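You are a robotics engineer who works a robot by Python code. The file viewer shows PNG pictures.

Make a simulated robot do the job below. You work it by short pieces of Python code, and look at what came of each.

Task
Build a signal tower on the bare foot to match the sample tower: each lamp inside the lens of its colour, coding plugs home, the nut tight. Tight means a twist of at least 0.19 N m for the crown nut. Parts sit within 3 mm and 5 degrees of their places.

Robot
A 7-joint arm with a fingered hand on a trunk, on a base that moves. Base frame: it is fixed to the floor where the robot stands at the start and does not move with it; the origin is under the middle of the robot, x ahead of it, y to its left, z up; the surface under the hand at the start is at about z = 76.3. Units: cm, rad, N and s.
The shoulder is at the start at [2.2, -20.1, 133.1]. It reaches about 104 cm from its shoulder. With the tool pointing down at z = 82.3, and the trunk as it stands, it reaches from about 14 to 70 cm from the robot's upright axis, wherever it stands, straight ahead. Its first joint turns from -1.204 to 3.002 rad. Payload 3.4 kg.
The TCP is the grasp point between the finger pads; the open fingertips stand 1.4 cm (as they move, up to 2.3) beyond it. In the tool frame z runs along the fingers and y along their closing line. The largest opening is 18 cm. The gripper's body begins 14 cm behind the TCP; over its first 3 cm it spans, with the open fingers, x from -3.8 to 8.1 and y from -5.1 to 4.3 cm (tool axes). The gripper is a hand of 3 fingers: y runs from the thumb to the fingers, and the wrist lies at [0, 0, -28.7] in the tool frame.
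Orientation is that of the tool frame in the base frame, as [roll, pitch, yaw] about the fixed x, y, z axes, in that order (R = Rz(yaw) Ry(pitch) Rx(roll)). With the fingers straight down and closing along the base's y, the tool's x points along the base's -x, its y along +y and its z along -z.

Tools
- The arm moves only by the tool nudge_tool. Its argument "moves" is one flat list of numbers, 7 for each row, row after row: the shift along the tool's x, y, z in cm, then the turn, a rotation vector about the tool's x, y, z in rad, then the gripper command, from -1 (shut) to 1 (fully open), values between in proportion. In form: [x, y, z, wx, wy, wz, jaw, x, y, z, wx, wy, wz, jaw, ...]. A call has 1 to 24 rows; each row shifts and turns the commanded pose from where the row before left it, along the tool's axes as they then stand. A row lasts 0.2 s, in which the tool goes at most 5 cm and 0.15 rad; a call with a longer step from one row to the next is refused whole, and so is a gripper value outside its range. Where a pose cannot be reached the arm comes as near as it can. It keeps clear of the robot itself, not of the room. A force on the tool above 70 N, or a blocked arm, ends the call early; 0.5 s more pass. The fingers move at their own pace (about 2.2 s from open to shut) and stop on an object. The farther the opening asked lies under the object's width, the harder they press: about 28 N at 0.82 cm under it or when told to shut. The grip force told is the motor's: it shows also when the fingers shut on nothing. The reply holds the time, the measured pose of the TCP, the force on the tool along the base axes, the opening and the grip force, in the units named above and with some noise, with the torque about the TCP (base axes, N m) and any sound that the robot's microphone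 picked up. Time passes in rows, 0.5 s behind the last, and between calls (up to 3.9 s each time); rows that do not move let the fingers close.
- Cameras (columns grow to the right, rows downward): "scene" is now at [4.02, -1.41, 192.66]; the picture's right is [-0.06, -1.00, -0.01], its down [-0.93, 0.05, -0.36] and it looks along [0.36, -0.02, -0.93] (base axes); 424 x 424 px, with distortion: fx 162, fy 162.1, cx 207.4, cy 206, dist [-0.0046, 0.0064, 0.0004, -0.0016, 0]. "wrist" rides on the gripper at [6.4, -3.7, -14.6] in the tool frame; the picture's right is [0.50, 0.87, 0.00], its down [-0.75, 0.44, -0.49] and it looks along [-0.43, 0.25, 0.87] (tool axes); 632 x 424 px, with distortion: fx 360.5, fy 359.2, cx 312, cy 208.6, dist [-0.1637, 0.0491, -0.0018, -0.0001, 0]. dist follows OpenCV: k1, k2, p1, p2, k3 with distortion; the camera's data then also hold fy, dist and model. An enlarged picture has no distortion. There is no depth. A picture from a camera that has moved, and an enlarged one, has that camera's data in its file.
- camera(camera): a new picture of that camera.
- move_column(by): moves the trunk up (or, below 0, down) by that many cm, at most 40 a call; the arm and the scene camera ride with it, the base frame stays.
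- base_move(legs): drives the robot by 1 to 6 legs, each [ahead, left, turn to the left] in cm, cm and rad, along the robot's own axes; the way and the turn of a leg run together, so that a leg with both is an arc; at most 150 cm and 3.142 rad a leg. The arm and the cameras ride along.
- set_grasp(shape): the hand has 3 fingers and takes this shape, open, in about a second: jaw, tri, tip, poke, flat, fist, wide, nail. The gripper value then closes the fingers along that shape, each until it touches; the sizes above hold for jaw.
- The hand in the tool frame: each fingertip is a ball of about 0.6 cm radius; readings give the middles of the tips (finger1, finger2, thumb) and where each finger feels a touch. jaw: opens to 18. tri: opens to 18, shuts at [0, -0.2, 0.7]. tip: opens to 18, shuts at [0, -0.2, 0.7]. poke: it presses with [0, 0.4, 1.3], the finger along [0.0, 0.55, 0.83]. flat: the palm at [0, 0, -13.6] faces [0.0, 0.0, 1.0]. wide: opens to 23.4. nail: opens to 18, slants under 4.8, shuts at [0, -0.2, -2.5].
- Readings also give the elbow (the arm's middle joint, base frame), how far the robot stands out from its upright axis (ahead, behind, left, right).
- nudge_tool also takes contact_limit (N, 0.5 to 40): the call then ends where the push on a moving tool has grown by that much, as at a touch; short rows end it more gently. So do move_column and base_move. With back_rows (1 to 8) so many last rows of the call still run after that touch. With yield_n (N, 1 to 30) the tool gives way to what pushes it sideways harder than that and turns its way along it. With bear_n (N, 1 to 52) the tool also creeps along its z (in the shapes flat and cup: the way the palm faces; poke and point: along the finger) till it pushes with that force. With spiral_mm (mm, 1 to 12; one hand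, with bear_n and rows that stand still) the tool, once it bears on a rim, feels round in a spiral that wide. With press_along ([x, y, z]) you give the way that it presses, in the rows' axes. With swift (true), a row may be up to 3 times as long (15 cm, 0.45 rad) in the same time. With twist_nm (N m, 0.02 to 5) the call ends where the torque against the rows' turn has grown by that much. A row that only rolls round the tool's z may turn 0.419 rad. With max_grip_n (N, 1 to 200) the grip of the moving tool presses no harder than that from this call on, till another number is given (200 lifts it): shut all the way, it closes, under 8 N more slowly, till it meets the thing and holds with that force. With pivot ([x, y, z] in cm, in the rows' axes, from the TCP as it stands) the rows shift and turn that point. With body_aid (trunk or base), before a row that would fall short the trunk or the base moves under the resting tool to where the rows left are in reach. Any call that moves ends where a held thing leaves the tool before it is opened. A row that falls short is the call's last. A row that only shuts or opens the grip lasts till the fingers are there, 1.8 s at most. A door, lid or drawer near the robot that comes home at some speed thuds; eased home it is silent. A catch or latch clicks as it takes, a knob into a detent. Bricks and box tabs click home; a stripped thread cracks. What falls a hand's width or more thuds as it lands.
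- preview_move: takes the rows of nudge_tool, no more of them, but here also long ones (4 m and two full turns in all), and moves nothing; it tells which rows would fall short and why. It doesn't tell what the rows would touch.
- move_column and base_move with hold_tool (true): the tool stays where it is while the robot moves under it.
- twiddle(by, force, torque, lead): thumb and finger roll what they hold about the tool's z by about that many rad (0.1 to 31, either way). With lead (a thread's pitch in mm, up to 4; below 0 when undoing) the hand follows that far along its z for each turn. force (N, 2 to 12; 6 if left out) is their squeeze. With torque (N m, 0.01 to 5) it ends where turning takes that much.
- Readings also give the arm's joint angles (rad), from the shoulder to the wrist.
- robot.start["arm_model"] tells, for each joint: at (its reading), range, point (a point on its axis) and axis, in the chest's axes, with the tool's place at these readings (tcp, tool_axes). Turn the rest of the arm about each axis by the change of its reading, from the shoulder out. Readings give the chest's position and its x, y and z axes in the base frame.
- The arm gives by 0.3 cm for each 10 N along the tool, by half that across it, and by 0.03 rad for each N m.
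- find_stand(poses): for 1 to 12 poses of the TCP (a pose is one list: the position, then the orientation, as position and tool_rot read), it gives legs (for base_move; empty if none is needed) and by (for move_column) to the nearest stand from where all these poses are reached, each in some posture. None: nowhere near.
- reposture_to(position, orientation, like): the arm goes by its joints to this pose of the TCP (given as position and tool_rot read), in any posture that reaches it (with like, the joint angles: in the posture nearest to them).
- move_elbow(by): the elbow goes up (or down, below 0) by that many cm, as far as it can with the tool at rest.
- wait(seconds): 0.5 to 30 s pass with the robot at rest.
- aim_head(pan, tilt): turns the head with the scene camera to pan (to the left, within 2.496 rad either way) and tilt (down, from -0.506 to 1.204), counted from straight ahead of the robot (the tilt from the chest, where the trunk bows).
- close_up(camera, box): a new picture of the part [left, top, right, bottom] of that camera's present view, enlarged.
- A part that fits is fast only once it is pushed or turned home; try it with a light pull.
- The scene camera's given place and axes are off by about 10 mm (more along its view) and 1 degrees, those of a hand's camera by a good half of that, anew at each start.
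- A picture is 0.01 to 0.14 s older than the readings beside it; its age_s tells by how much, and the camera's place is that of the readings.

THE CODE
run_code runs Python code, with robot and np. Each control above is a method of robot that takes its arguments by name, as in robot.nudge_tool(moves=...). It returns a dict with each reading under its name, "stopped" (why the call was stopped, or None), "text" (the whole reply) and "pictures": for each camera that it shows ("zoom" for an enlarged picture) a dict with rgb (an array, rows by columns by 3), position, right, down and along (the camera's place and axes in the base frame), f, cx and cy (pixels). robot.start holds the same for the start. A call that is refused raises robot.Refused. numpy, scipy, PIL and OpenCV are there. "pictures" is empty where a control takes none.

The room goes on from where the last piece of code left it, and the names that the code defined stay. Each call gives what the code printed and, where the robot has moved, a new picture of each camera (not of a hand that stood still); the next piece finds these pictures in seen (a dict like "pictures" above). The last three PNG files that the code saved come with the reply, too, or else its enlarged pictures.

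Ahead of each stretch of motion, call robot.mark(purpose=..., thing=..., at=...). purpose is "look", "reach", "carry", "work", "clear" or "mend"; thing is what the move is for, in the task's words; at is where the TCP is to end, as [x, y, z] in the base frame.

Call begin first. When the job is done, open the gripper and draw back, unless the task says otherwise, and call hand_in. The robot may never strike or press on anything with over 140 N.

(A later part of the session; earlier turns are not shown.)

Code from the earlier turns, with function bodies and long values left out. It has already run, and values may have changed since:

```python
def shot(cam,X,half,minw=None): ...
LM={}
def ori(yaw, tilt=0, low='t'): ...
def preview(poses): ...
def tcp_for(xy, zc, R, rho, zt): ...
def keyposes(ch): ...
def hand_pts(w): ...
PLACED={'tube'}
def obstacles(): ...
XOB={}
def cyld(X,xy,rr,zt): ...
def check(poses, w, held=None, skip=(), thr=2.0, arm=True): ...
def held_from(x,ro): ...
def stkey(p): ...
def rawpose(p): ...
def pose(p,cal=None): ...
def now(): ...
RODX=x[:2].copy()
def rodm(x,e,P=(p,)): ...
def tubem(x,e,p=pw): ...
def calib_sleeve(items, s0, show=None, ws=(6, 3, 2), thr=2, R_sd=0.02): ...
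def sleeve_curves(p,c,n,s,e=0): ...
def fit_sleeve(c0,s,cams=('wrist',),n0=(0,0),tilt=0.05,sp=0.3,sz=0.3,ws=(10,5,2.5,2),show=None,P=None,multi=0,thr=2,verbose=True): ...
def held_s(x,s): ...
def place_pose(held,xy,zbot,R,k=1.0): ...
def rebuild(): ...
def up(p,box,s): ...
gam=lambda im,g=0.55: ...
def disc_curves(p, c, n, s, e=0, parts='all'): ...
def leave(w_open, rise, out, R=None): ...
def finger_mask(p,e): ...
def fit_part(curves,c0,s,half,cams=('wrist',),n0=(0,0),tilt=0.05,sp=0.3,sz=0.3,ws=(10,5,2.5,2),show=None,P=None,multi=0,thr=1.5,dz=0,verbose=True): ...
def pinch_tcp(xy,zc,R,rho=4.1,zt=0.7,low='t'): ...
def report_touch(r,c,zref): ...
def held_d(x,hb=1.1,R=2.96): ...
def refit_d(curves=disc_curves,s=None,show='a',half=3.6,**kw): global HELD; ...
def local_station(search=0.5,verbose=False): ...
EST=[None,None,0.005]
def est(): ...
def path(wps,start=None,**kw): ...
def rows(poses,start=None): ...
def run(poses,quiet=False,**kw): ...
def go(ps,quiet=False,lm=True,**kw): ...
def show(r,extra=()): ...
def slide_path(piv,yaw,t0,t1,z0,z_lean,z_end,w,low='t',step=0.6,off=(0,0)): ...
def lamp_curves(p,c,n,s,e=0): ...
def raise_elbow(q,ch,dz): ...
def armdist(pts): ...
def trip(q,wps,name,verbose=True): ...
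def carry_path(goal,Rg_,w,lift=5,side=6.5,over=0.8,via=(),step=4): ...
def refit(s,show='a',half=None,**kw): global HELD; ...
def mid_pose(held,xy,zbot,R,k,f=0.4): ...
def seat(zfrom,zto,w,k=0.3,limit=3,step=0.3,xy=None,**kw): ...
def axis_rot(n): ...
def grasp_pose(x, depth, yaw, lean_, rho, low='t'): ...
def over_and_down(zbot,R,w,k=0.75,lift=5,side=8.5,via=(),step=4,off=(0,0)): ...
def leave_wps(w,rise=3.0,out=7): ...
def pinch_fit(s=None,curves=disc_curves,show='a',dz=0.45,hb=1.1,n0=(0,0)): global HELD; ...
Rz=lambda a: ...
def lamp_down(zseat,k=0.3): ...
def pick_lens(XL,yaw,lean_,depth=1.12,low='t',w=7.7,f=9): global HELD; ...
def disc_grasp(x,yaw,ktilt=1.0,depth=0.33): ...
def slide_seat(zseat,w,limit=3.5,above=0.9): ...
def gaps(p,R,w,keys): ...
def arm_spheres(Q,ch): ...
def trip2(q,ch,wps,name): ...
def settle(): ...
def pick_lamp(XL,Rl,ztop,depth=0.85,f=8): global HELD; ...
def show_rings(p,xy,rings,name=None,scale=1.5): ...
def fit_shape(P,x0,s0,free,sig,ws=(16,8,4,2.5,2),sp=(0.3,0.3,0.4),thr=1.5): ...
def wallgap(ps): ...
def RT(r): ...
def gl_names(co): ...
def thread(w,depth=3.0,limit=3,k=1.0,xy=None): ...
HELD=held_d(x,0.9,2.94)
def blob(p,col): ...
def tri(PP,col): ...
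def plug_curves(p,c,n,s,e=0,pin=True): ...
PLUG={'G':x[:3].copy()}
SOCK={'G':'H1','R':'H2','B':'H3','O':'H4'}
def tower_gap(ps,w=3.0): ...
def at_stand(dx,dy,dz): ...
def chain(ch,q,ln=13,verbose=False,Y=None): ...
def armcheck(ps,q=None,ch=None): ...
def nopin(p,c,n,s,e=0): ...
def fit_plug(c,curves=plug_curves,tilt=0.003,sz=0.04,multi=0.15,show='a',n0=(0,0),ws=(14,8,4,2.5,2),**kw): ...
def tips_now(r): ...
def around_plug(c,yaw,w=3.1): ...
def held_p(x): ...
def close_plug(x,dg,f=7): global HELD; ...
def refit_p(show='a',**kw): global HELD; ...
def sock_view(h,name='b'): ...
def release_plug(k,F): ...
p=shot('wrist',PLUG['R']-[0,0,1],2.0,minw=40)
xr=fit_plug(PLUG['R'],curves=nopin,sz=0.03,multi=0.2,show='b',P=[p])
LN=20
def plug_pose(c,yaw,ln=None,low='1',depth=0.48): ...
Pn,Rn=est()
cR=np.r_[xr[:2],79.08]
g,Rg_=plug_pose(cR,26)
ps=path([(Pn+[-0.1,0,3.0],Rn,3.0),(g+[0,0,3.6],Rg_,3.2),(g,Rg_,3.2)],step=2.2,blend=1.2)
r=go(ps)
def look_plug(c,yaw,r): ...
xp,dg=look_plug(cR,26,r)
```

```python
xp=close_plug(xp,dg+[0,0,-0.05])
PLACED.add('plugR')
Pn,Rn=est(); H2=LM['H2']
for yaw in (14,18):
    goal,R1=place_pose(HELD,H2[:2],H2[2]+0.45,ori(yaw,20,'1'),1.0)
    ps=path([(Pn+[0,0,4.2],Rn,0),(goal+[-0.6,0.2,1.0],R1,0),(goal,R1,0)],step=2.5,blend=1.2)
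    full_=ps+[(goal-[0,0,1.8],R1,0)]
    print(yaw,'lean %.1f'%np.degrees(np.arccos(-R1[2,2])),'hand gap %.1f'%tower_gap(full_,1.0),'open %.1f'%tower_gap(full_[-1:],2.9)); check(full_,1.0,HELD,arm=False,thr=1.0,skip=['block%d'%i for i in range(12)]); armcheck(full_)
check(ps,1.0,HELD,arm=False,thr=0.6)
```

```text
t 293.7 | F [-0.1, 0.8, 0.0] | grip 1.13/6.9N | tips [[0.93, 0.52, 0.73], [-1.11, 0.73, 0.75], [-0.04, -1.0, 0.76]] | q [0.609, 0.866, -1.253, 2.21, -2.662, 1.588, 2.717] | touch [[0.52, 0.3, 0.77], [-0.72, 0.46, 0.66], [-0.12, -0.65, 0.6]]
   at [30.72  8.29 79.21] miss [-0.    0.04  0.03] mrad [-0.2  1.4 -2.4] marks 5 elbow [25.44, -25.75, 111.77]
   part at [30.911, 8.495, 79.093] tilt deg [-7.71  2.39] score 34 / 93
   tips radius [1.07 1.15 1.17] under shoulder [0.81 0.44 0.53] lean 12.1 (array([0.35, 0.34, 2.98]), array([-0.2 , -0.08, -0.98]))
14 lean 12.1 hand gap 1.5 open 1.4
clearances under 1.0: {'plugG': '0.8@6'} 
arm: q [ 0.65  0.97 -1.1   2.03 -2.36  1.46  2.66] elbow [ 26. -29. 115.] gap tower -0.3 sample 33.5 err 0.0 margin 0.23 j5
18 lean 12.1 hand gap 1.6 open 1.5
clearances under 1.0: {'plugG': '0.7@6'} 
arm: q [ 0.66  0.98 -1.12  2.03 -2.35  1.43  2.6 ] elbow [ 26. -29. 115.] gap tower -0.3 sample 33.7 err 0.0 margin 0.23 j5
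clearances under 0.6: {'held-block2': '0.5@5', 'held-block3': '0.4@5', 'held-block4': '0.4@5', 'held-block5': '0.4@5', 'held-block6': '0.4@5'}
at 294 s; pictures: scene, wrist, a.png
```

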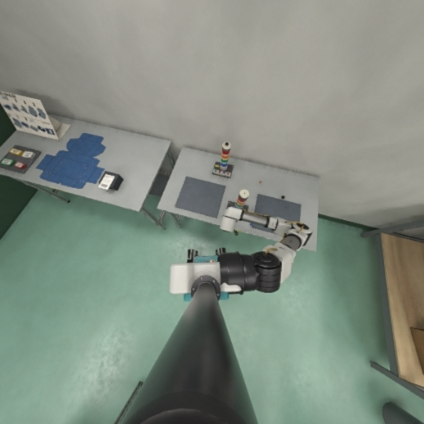

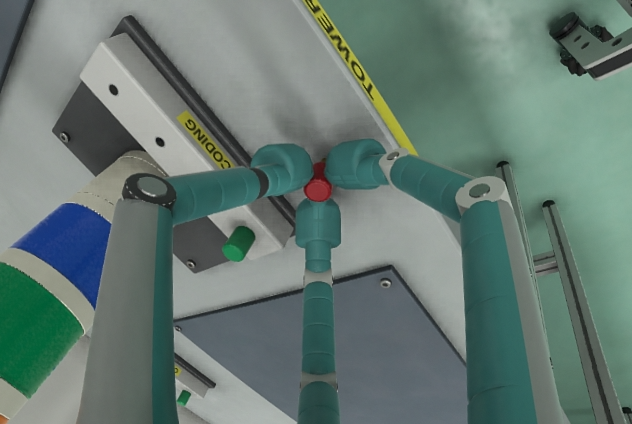

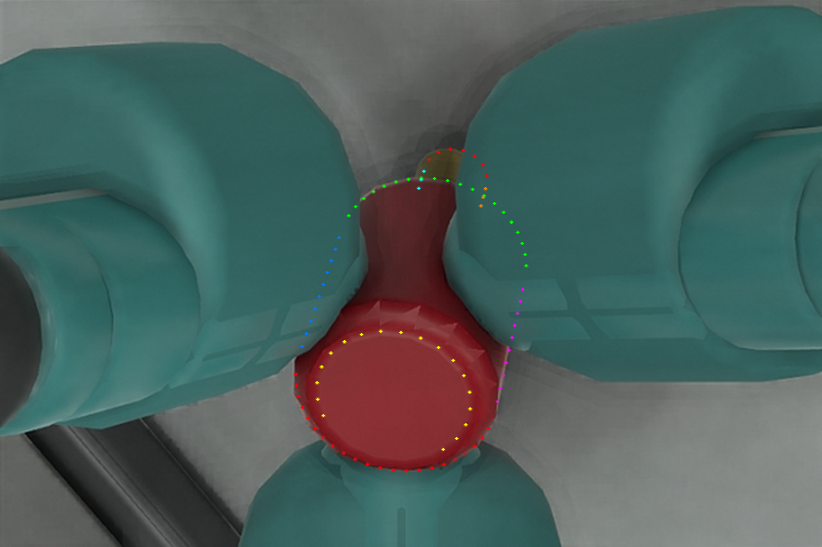

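```python
goal,R1=place_pose(HELD,H2[:2],H2[2]+0.42,ori(16,20,'1'),1.0)
ps=path([(Pn+[0,0,4.2],Rn,0),(goal+[-0.6,0.2,1.0],R1,0),(goal,R1,0)],step=2.5,blend=1.2)
robot.mark(purpose='carry',thing='red coding plug',at=[float(v) for v in goal-[0,0,1.7]])
r=go(ps,max_grip_n=7)
x=refit_p(); p=sock_view('H2')
```

```text
t 295.5 | F [0.4, 0.9, -0.5] | grip 1.14/6.8N | tips [[0.89, 0.6, 0.73], [-1.07, 0.65, 0.74], [-0.04, -1.0, 0.76]] | q [0.682, 0.972, -1.103, 2.07, -2.339, 1.499, 2.649] | touch [[0.5, 0.4, 0.7], [-0.81, 0.37, 0.59], [0.02, -0.59, 0.64]]
   at [37.06  5.56 82.38] miss [-0.06 -0.05 -0.04] mrad [-0.9 -0.   1.1] marks 6 elbow [26.3, -28.59, 115.56]
   part at [37.284, 5.747, 82.244] tilt deg [-1.28  0.51] score 39 / 93
   pin tip [37.348, 5.722, 79.371] in tool [0.27 0.31 3.  ] [-0.18 -0.06 -0.98] lean 10.8
   pin off the socket [ 0.03 -0.07  0.38]
at 296 s; pictures: scene, wrist, a.png, b.png
```

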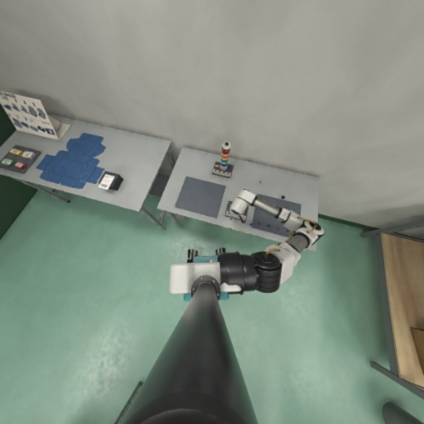

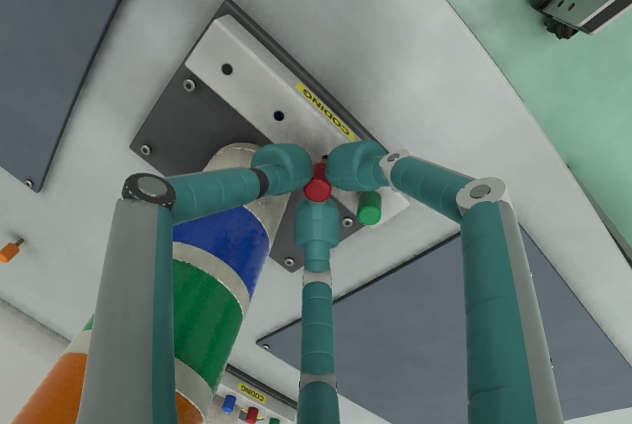

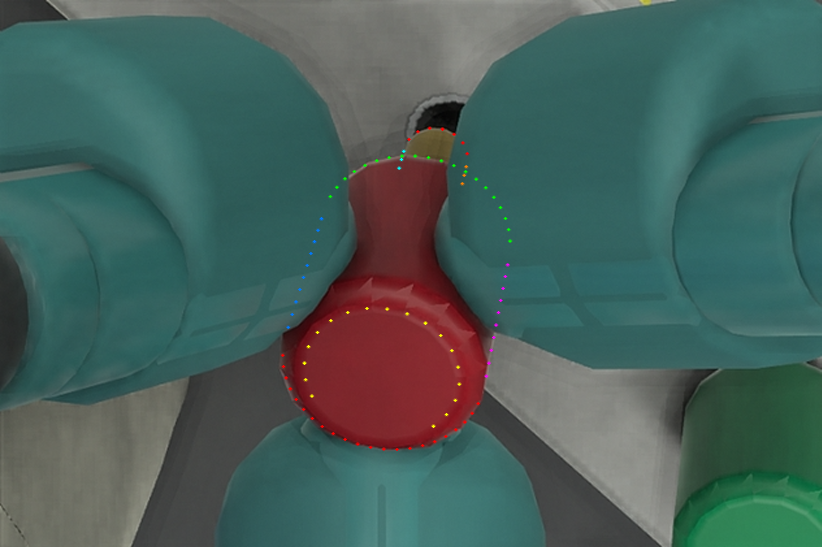

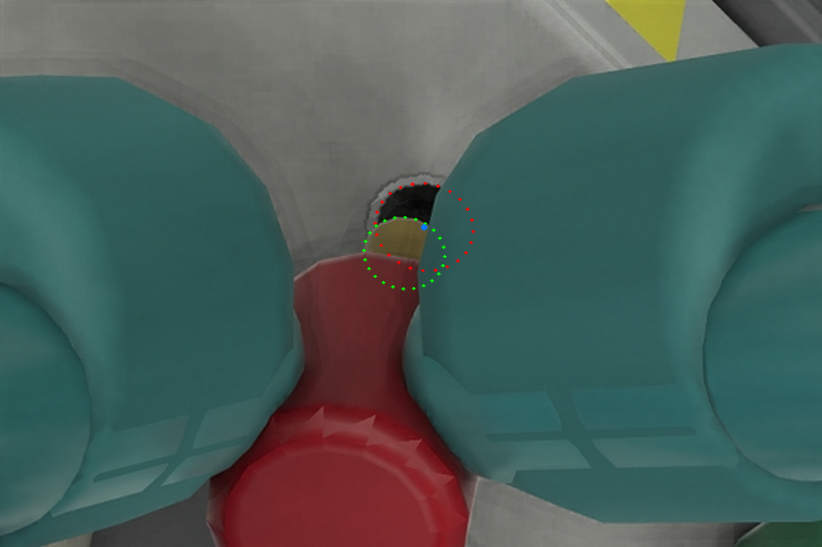

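```python
def start_plug(h,off=(0,0)):
    Pn,Rn=est(); g1,R1=place_pose(HELD,LM[h][:2]+off,LM[h][2]+0.15,Rn,0.9)
    ps=[(g1,R1,0)]+path([(g1-[0,0,0.7],R1,0)],start=(g1,R1),step=0.18,ease=False)
    r=go(ps,contact_limit=3.5); x=refit_p(sz=0.06,curves=nopin); print('shoulder over socket',(x[:3]-LM[h]).round(3)); return r,x
robot.mark(purpose='work',thing='red coding plug',at=[float(v) for v in goal-[0,0,1.7]])
r,x=start_plug('H2',(0,-0.01))
```

```text
t 297.1 | F [0.6, 0.1, 2.0] | grip 1.2/7.3N | tips [[0.96, 0.58, 0.56], [-1.13, 0.69, 0.66], [0.04, -0.86, 0.63]] | q [0.672, 0.972, -1.101, 2.044, -2.325, 1.471, 2.63] | touch [[0.5, 0.37, 0.69], [-0.81, 0.49, 0.55], [-0.05, -0.5, 0.65]]
   at [37.06  5.63 81.6 ] miss [-0.03  0.03  0.15] mrad [ 1.6 -1.3  0.2] marks 6 elbow [26.23, -28.58, 115.22]
   part at [37.287, 5.843, 81.488] tilt deg [-1.88  0.59] score 33 / 80
   pin tip [37.382, 5.814, 78.616] in tool [0.18 0.28 2.99] [-0.15 -0.04 -0.99] lean 9.1
shoulder over socket [-0.03  0.06  2.5 ]
at 297 s; pictures: scene, wrist, a.png
```

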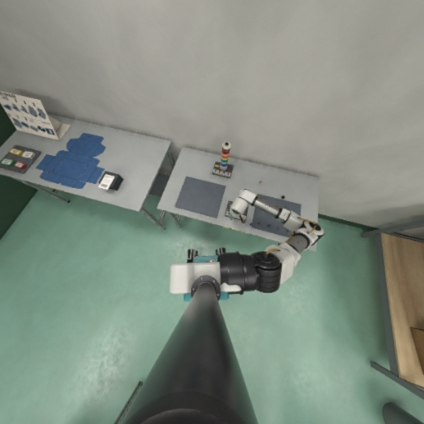

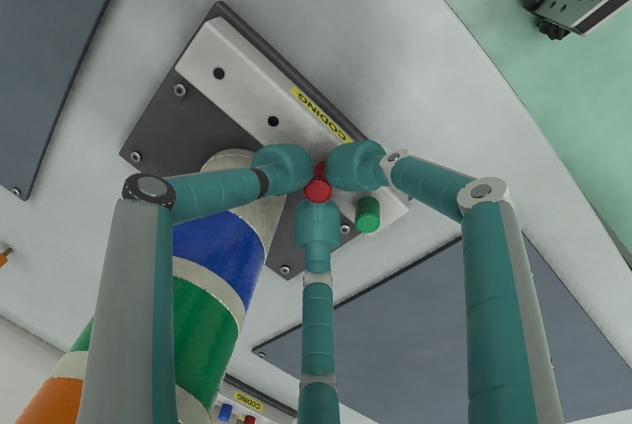

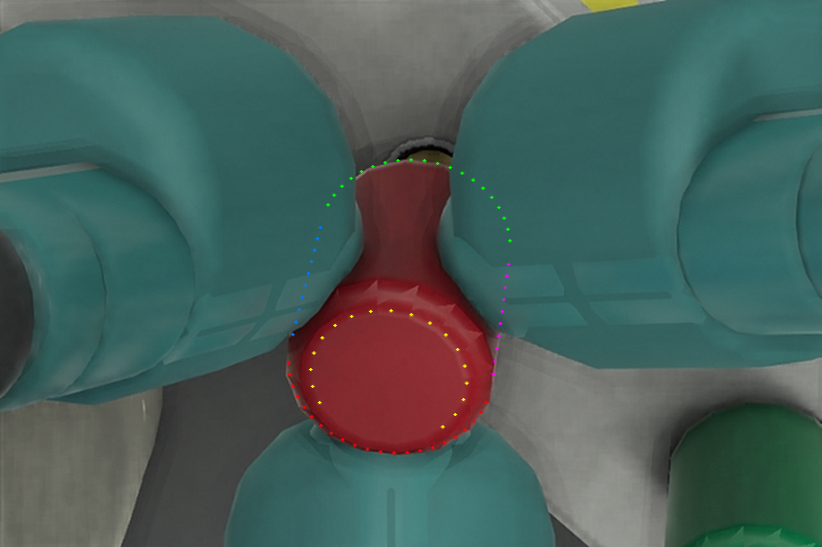

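```python
def push_plug(h,x,limit=12.5):
    Pn,Rn=est(); d=x[:3]-LM[h]; p1=Pn+np.r_[-0.7*d[:2],0]
    ps=[(p1,Rn,0)]+path([(p1-[0,0,d[2]-1.64+0.85],Rn,0)],start=(p1,Rn),step=0.15,ease=False)
    r=run(ps,contact_limit=limit,max_grip_n=18); EST[0]+=10; settle()
    x=refit_p(sz=0.15,curves=nopin); print('shoulder over socket',(x[:3]-LM[h]).round(3),'tips over block',(tips_now(r)[:,2]-LM[h][2]).round(2),'heard',r.get('heard')); return r,x
r,x=push_plug('H2',x)
```

```text
STOP stopped in row 13: the force on the tool changed by as much as was ask | t 300.5 | F [0.3, -2.0, 3.1] | grip 1.32/18.6N | tips [[0.67, 0.55, 0.5], [-1.1, 0.59, 0.55], [0.04, -0.86, 0.63]] | q [0.656, 0.962, -1.105, 2.021, -2.339, 1.456, 2.625] | touch [[0.41, 0.37, 0.57], [-0.92, 0.51, 0.64], [-0.09, -0.54, 0.56]] | heard snap
   at [37.08  5.63 80.51] marks 6
   part at [37.143, 5.683, 80.878] tilt deg [-2.57 -1.69] score 20 / 80
   pin tip [37.272, 5.767, 78.008] in tool [0.23 0.24 2.49] [-0.13 -0.08 -0.99] lean 8.6
shoulder over socket [-0.18 -0.1   1.89] tips over block [0.87 1.14 0.95] heard snap
at 300 s; pictures: scene, wrist, a.png
```

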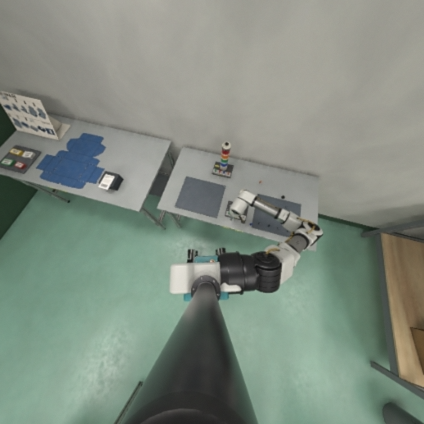

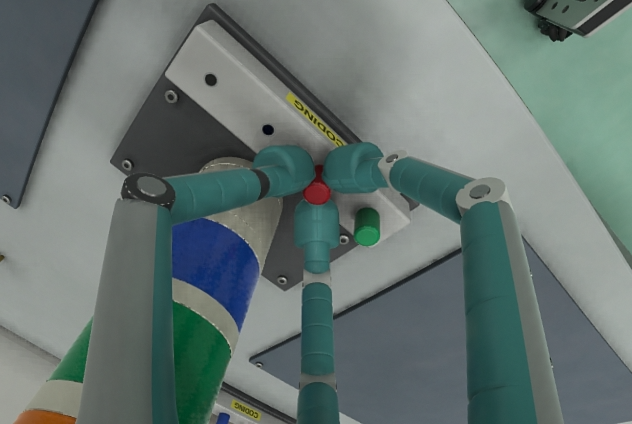

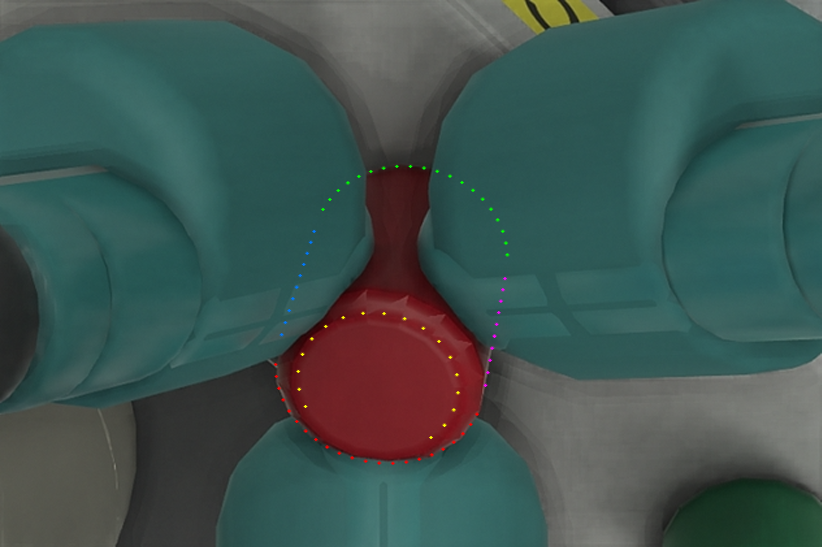

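```python
x=release_plug('R',3.1)
p=shot('wrist',PLUG['B']-[0,0,1],2.0,minw=40)
if p is not None:
    p['ws']=1; xb=fit_plug(PLUG['B'],curves=nopin,sz=0.03,multi=0.2,show='b',P=[p])
else: print('blue not in view')
Pn,Rn=est(); cB_=np.r_[PLUG['B'][:2],79.1]
for yaw in (45,55):
    g,Rg_=plug_pose(cB_,yaw,18)
    ps=path([(Pn+[-0.25,0,3.2],Rn,3.0),(np.array([34.3,0,84.3]),ori(32,18,'1'),3.1),(g+[0,0,3.8],Rg_,3.2),(g+[0,0,1.8],Rg_,3.2)],step=3,blend=1.3)
    check(ps+[(g,Rg_,3)],3.0,arm=False,thr=1.6,skip=['block%d'%i for i in range(12)]); armcheck(ps+[(g,Rg_,3)])
```

```text
t 302.1 | F [-0.3, 0.5, 0.0] | grip 2.94/0.0N | tips [[1.73, 0.95, 0.68], [-1.79, 1.12, 0.75], [0.0, -2.11, 0.72]] | q [0.654, 0.965, -1.103, 2.025, -2.34, 1.454, 2.625]
   at [37.07  5.55 80.51] marks 4
   part at [37.27, 5.772, 80.71] tilt deg [-0.98 -0.11] score 66 / 80
shoulder over socket [-0.05 -0.02  1.72]
blue not in view
clearances under 1.6: {'stack': '1.5@0', 'plugB': '0.7@8', 'plugG': '0.8@0', 'plugR': '0.5@0'} 
arm: q [ 0.51  1.44 -1.23  2.18 -2.46  0.92  2.17] elbow [ 18. -39. 127.] gap tower 0.8 sample 33.6 err 0.0 margin 0.23 j4
clearances under 1.6: {'stack': '1.5@0', 'plugB': '0.7@9', 'plugG': '0.8@0', 'plugR': '0.5@0'} 
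arm: q [ 0.52  1.47 -1.26  2.15 -2.4   0.81  1.95] elbow [ 18. -40. 128.] gap tower 0.6 sample 33.5 err 0.0 margin 0.23 j4
at 302 s; pictures: scene, wrist, a.png
```

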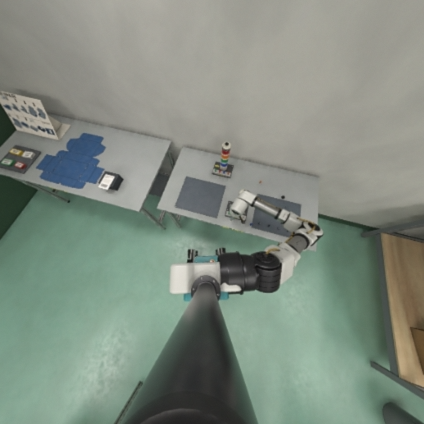

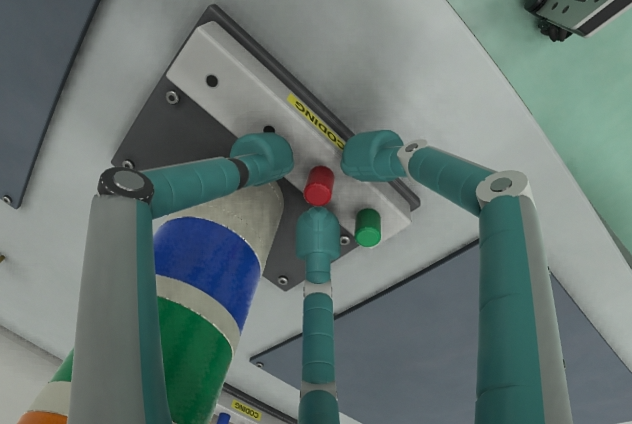

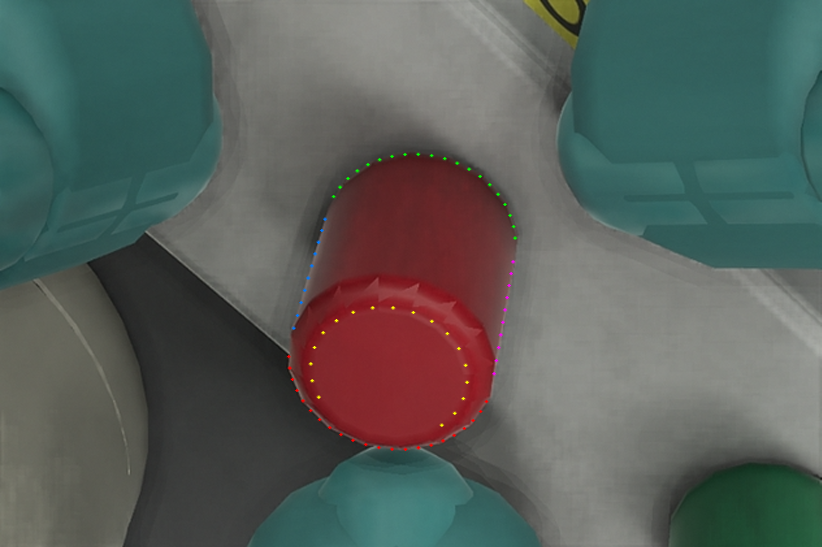

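```python
LN=18
g,Rg_=plug_pose(cB_,48)
ps=path([(Pn+[-0.25,0,3.2],Rn,3.0),(np.array([34.3,0,84.3]),ori(32,18,'1'),3.2),(g+[0,0,3.8],Rg_,3.3),(g,Rg_,3.3)],step=2.8,blend=1.2)
preview(ps)
robot.mark(purpose='reach',thing='blue coding plug',at=[float(v) for v in g])
r=go(ps)
xp,dg=look_plug(cB_,48,r)
```

```text
9 rows: every row is in reach | fingertips at the last pose, as now bent (base frame): [[32.6, -8.5, 78.1], [34.7, -5.8, 79.0], [35.9, -9.3, 79.0]]
t 304.5 | F [-0.4, 0.9, -0.1] | grip 3.39/0.0N | tips [[2.03, 1.11, 0.76], [-2.01, 1.09, 0.7], [0.04, -2.26, 0.74]] | q [0.492, 1.431, -1.204, 2.187, -2.454, 0.923, 2.117]
   at [34.04 -8.19 79.27] miss [-0.01 -0.05 -0.01] mrad [-2.1 -1.7  2. ] marks 4 elbow [18.13, -39.57, 126.45]
   part at [34.284, -8.054, 79.125] tilt deg [-0.16 -0.05] score 80 / 93
   to go [0.01 0.06 0.03] tips radius [2.24 2.18 2.26] under shoulder [1.29 0.15 0.21]
at 304 s; pictures: scene, wrist, a.png
```

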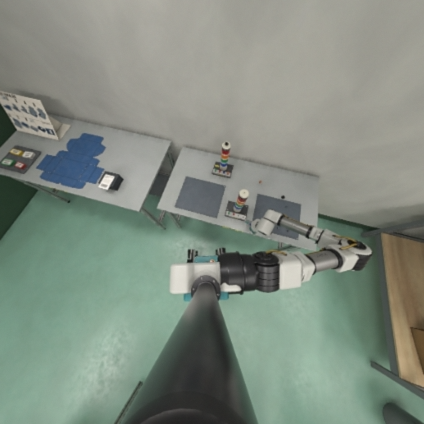

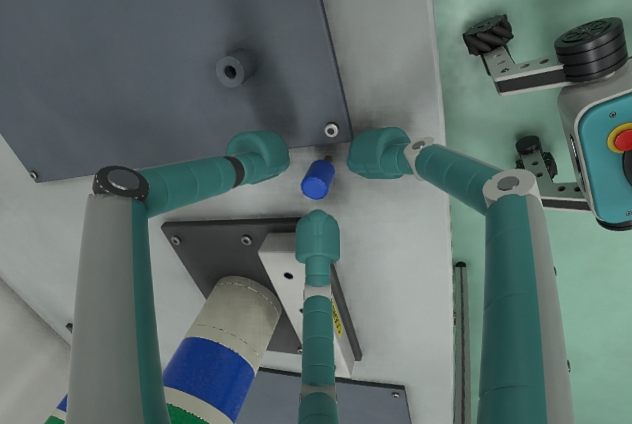

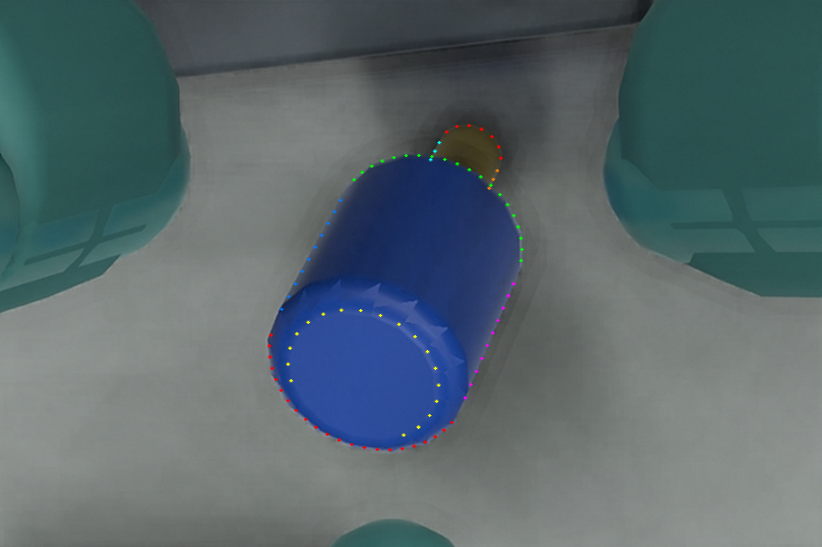

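```python
xp=close_plug(xp,dg*[0.7,0.7,0])
PLACED.add('plugB')
Pn,Rn=est(); H3=LM['H3']
for yaw in (44,48,52):
    goal,R1=place_pose(HELD,H3[:2],H3[2]+0.42,ori(yaw,18,'1'),1.0)
    ps=path([(Pn+[0,0,4.3],Rn,0),(goal+[-1.6,-1.6,1.3],R1,0),(goal+[-0.1,-0.1,0.7],R1,0),(goal,R1,0)],step=2.8,blend=1.2)
    full_=ps+[(goal-[0,0,1.8],R1,0)]
    print(yaw,'lean %.1f'%np.degrees(np.arccos(-R1[2,2])),'hand gap %.1f'%tower_gap(full_,1.0),'open %.1f'%tower_gap(full_[-1:],2.9)); check(full_,1.0,HELD,arm=False,thr=1.0,skip=['block%d'%i for i in range(12)]); armcheck(full_)
check(ps,1.0,HELD,arm=False,thr=0.6)
```

```text
t 306.1 | F [0.6, -0.7, -0.3] | grip 1.11/6.5N | tips [[1.14, 0.57, 0.77], [-0.89, 0.5, 0.72], [-0.02, -0.96, 0.74]] | q [0.492, 1.428, -1.203, 2.185, -2.452, 0.927, 2.117] | touch [[0.74, 0.33, 0.68], [-0.54, 0.35, 0.72], [0.13, -0.68, 0.6]]
   at [34.14 -8.07 79.24] miss [ 0.09  0.07 -0.03] mrad [ 0.3 -1.4 -1.2] marks 4 elbow [18.5, -39.2, 126.37]
   part at [34.141, -8.009, 78.992] tilt deg [-8.15 -0.92] score 40 / 93
   tips radius [1.11 1.06 1.07] under shoulder [0.73 0.34 0.41] lean 10.3 (array([0.5 , 0.27, 3.07]), array([-0.17, -0.07, -0.98]))
44 lean 10.3 hand gap 1.3 open 1.1
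clearances under 1.0: {'plugR': '-0.3@7'} 
arm: q [ 0.64  1.13 -1.12  2.02 -2.22  1.24  2.05] elbow [ 24. -33. 119.] gap tower 0.5 sample 35.7 err 0.0 margin 0.27 j4
48 lean 10.3 hand gap 1.5 open 1.4
clearances under 1.0: {'plugR': '-0.4@7'} 
arm: q [ 0.65  1.14 -1.13  2.02 -2.21  1.22  1.97] elbow [ 24. -33. 119.] gap tower 0.6 sample 35.8 err 0.0 margin 0.27 j4
52 lean 10.3 hand gap 1.3 open 1.2
clearances under 1.0: {'plugR': '-0.5@7'} 
arm: q [ 0.65  1.15 -1.13  2.01 -2.19  1.2   1.89] elbow [ 24. -33. 119.] gap tower 0.7 sample 35.9 err 0.0 margin 0.27 j4
clearances under 0.6: {'held-block5': '0.4@6', 'held-block6': '0.4@6', 'held-block7': '0.4@6', 'held-block8': '0.4@6', 'held-block9': '0.4@6', 'plugR': '0.6@6'}
at 306 s; pictures: scene, wrist, a.png
```

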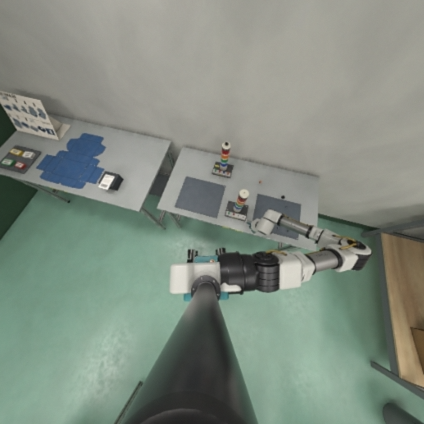

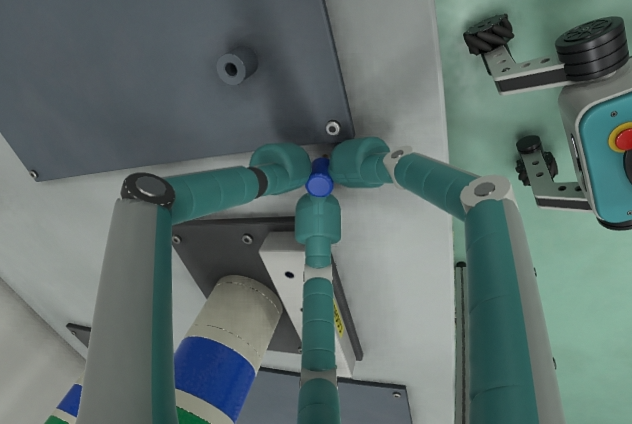

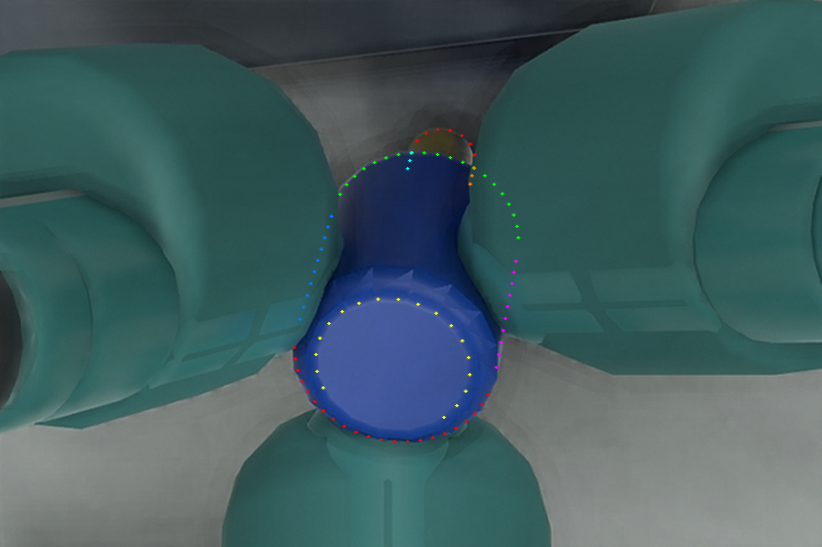

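```python
def gaps_at(pose_,w,obs):
    H=hand_pts(w); X=H[:,:3]@pose_[1].T+pose_[0]; bulb=H[:,3]==1.15; out=[]
    for xy,rr,zt in obs:
        d=cyld(X[None],xy,rr,zt)[0]-H[:,3]; out+=[round(float(d[~bulb].min()),2),round(float(d[bulb].min()),2)]
    return out
obs=[(RODX,3.0,104.2),(LM['H2'][:2],0.69,80.8)]
for yaw in (28,33,38,43,48):
    gg=place_pose(HELD,H3[:2],H3[2]-1.24-0.3,ori(yaw,18,'1'),0.8)
    print(yaw,'closed: tower core/bulb, red core/bulb',gaps_at(gg,1.1,obs),'open 2.0',gaps_at(gg,2.0,obs))
```

```text
28 closed: tower core/bulb, red core/bulb [1.02, 0.74, 0.89, 0.19] open 2.0 [0.94, 0.55, 0.75, 0.13]
33 closed: tower core/bulb, red core/bulb [1.33, 0.94, 0.74, -0.01] open 2.0 [1.28, 0.78, 0.57, -0.12]
38 closed: tower core/bulb, red core/bulb [1.64, 1.14, 0.62, -0.2] open 2.0 [1.61, 1.03, 0.4, -0.36]
43 closed: tower core/bulb, red core/bulb [1.95, 1.35, 0.51, -0.38] open 2.0 [1.95, 1.26, 0.26, -0.59]
48 closed: tower core/bulb, red core/bulb [2.17, 1.54, 0.44, -0.52] open 2.0 [2.13, 1.47, 0.14, -0.79]
at 306 s; pictures: none, as the robot has not moved
```

```python
goal,R1=place_pose(HELD,H3[:2],H3[2]+0.42,ori(33,18,'1'),0.9)
ps=path([(Pn+[0,0,4.3],Rn,0),(goal+[-1.6,-1.6,1.3],R1,0),(goal+[-0.1,-0.1,0.7],R1,0),(goal,R1,0)],step=2.8,blend=1.2)
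full_=ps+[(goal-[0,0,1.8],R1,0)]; print('hand gap %.1f'%tower_gap(full_,1.0)); armcheck(full_); preview(ps)
robot.mark(purpose='carry',thing='blue coding plug',at=[float(v) for v in goal-[0,0,1.7]])
r=go(ps,max_grip_n=7)
x=refit_p(); p=sock_view('H3')
```

```text
hand gap 0.9
arm: q [ 0.63  1.11 -1.11  2.04 -2.27  1.3   2.27] elbow [ 24. -33. 118.] gap tower 0.3 sample 35.6 err 0.0 margin 0.27 j4
7 rows: every row is in reach | fingertips at the last pose, as now bent (base frame): [[36.4, 2.2, 81.7], [38.1, 3.2, 82.0], [38.2, 1.5, 82.0]]
t 308.2 | F [-0.3, 0.7, -0.7] | grip 1.15/6.6N | tips [[1.14, 0.57, 0.77], [-0.89, 0.5, 0.72], [-0.02, -0.96, 0.74]] | q [0.688, 1.11, -1.124, 2.079, -2.251, 1.344, 2.295] | touch [[0.84, 0.36, 0.72], [-0.49, 0.31, 0.53], [0.09, -0.53, 0.68]]
   at [37.57  2.3  82.6 ] miss [0.14 0.16 0.06] mrad [-0.2 -0.6  1. ] marks 4 elbow [24.93, -32.18, 118.74]
   part at [37.528, 2.352, 82.354] tilt deg [-2.6   0.54] score 41 / 93
   pin tip [37.658, 2.325, 79.484] in tool [0.47 0.21 3.07] [-0.14 -0.04 -0.99] lean 8.6
   pin off the socket [0.2  0.13 0.49]
at 308 s; pictures: scene, wrist, a.png, b.png
```

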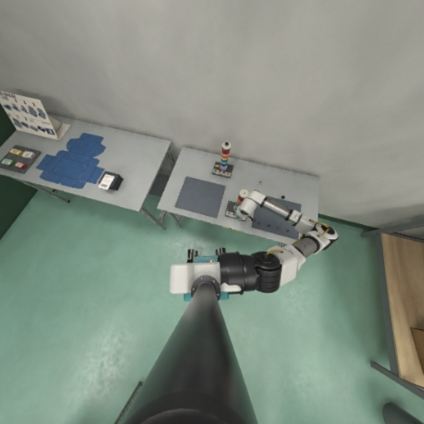

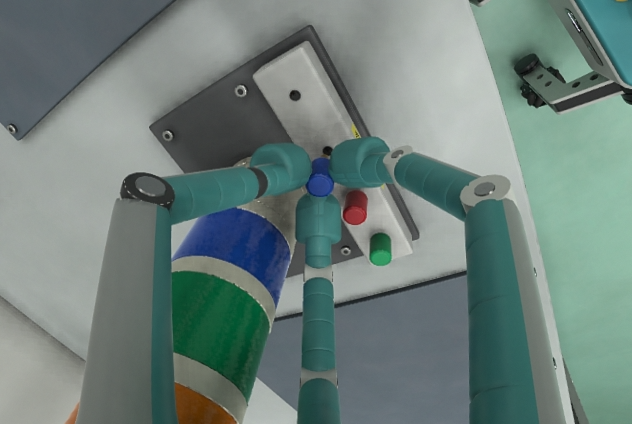

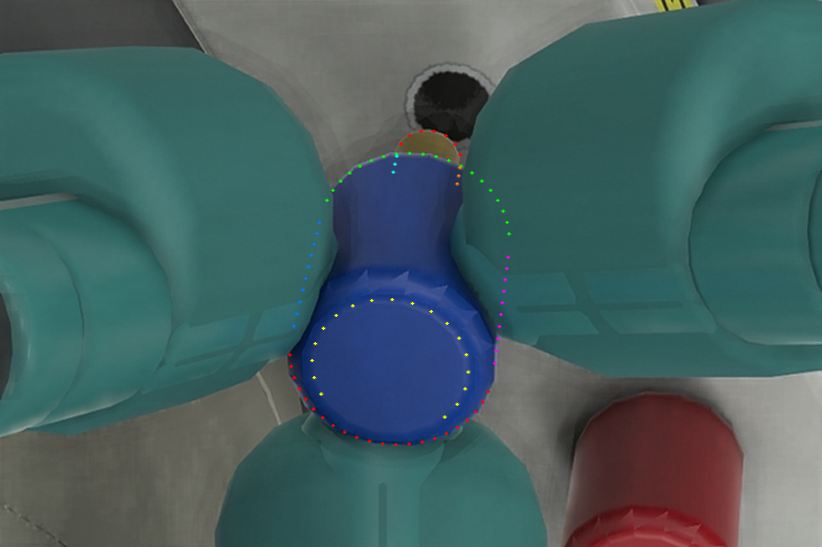

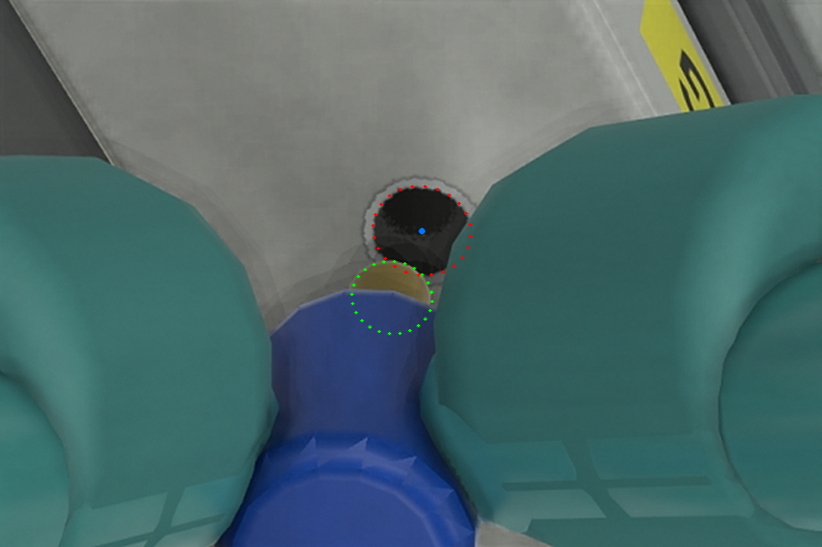

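```python
Pn,Rn=est()
g1,R1=place_pose(HELD,H3[:2],H3[2]+0.22,Rn,0.6)
ps=path([(g1,R1,0)],step=0.5,astep=0.04,ease=False); print('hand gap %.1f'%tower_gap(ps+[(g1-[0,0,1.6],R1,0)],1.1)); armcheck(ps+[(g1-[0,0,1.6],R1,0)])
r=go(ps,contact_limit=3)
x=refit_p(); p=sock_view('H3')
```

```text
hand gap 0.9
arm: q [ 0.66  1.12 -1.13  2.02 -2.23  1.28  2.25] elbow [ 24. -32. 119.] gap tower 0.0 sample 35.1 err 0.0 margin 0.47 j4
t 308.9 | F [-0.6, 0.4, 0.2] | grip 1.15/7.5N | tips [[1.14, 0.57, 0.77], [-0.89, 0.5, 0.72], [-0.02, -0.96, 0.74]] | q [0.686, 1.114, -1.122, 2.054, -2.215, 1.333, 2.269] | touch [[0.84, 0.37, 0.68], [-0.48, 0.28, 0.55], [0.08, -0.72, 0.56]]
   at [37.42  2.11 82.34] miss [-0.04 -0.04  0.01] mrad [-3.1  2.9  0.3] marks 4 elbow [24.67, -32.59, 118.95]
   part at [37.345, 2.141, 82.142] tilt deg [-1.14  0.65] score 41 / 93
   pin tip [37.402, 2.108, 79.269] in tool [0.48 0.18 3.03] [-0.14 -0.04 -0.99] lean 8.5
   pin off the socket [-0.06 -0.09  0.28]
at 309 s; pictures: scene, wrist, a.png, b.png
```

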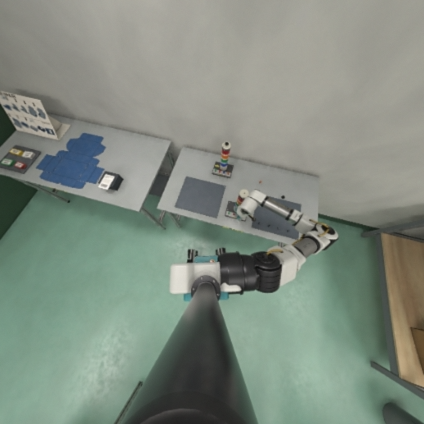

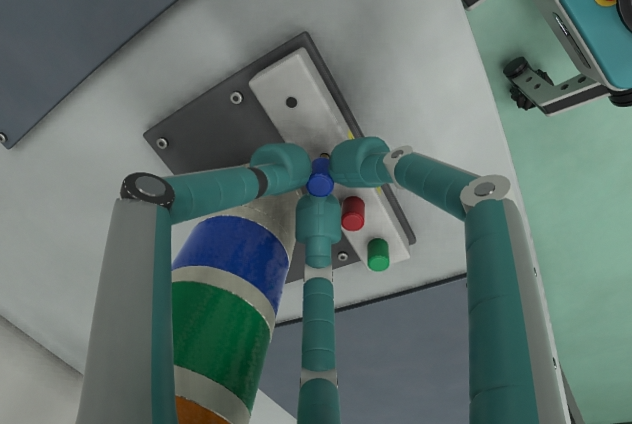

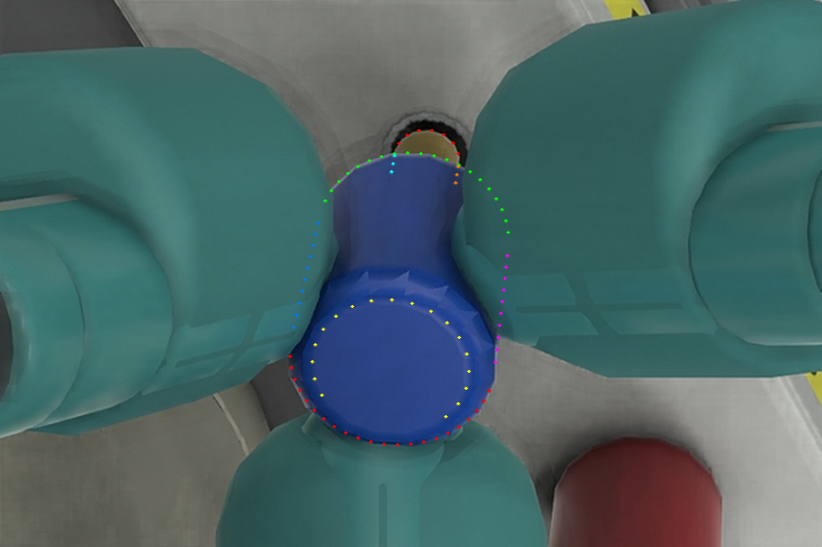

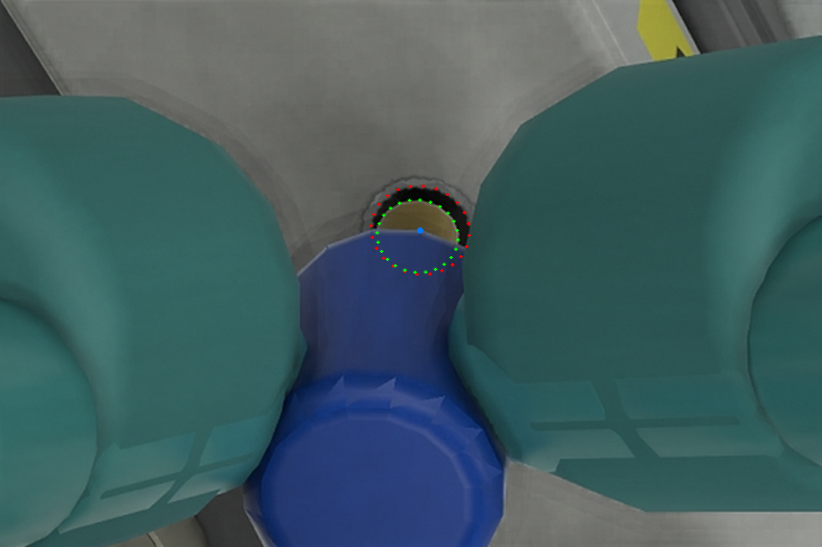

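```python
robot.mark(purpose='work',thing='blue coding plug',at=[float(v) for v in g1-[0,0,1.6]])
def start_rel(h,d,down=0.72):
    Pn,Rn=est(); p1=Pn+np.r_[d,-0.1]
    ps=[(p1,Rn,0)]+path([(p1-[0,0,down],Rn,0)],start=(p1,Rn),step=0.18,ease=False)
    r=go(ps,contact_limit=3.5); x=refit_p(sz=0.06,curves=nopin); print('shoulder over socket',(x[:3]-LM[h]).round(3)); return r,x
r,x=start_rel('H3',[0.05,0.07])
```

```text
t 310.5 | F [0.4, 0.0, 2.0] | grip 1.18/7.1N | tips [[1.14, 0.57, 0.77], [-0.72, 0.45, 0.75], [-0.02, -0.96, 0.74]] | q [0.677, 1.103, -1.126, 2.044, -2.229, 1.325, 2.269] | touch [[0.76, 0.43, 0.64], [-0.54, 0.29, 0.66], [0.17, -0.73, 0.63]]
   at [37.41  2.23 81.63] miss [-0.08  0.03  0.11] mrad [-0.6 -0.5  0.4] marks 4 elbow [24.84, -32.13, 118.77]
   part at [37.348, 2.236, 81.431] tilt deg [-3.3  -0.14] score 38 / 80
   pin tip [37.513, 2.243, 78.562] in tool [0.38 0.13 3.04] [-0.11 -0.03 -0.99] lean 6.3
shoulder over socket [-0.11  0.04  2.44]
at 311 s; pictures: scene, wrist, a.png
```

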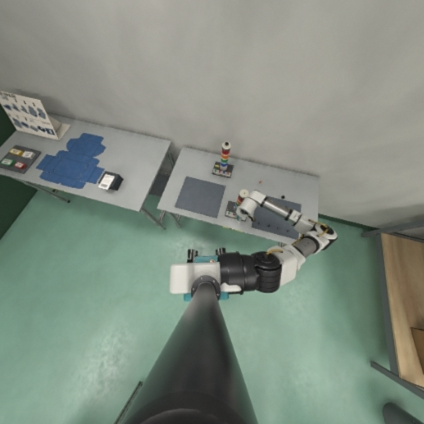

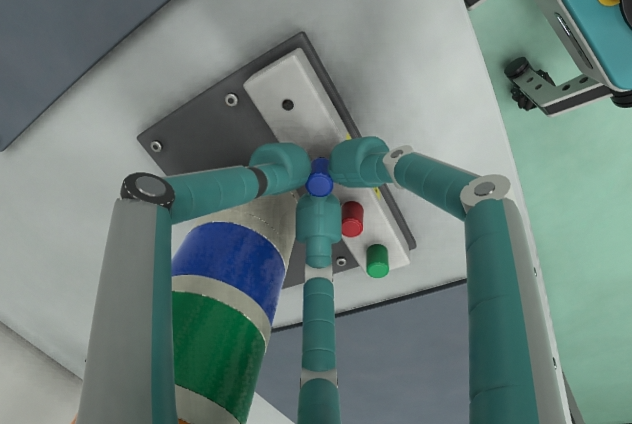

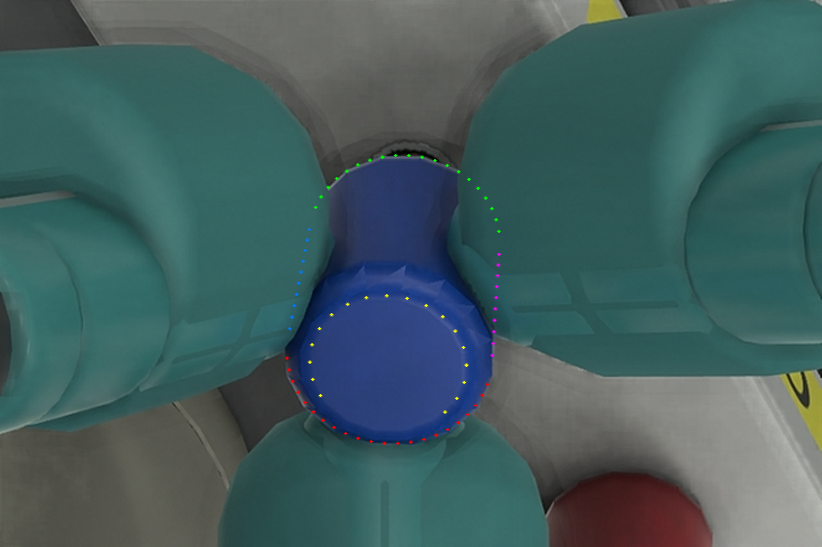

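```python
r,x=push_plug('H3',x)
```

```text
STOP stopped in row 12: the force on the tool changed by as much as was ask | t 313.7 | F [0.0, 1.2, 2.2] | grip 1.25/18.1N | tips [[0.98, 0.63, 0.54], [-0.77, 0.51, 0.58], [-0.02, -0.97, 0.61]] | q [0.663, 1.094, -1.127, 2.018, -2.238, 1.307, 2.257] | touch [[0.71, 0.42, 0.65], [-0.51, 0.32, 0.6], [0.09, -0.63, 0.55]] | heard snap
   at [37.56  2.24 80.59] marks 4
   part at [37.41, 2.147, 80.741] tilt deg [-0.44 -0.83] score 30 / 80
   pin tip [37.432, 2.188, 77.867] in tool [0.55 0.17 2.67] [-0.14 -0.06 -0.99] lean 8.7
shoulder over socket [-0.05 -0.05  1.75] tips over block [0.88 1.12 1.05] heard snap
at 314 s; pictures: scene, wrist, a.png
```

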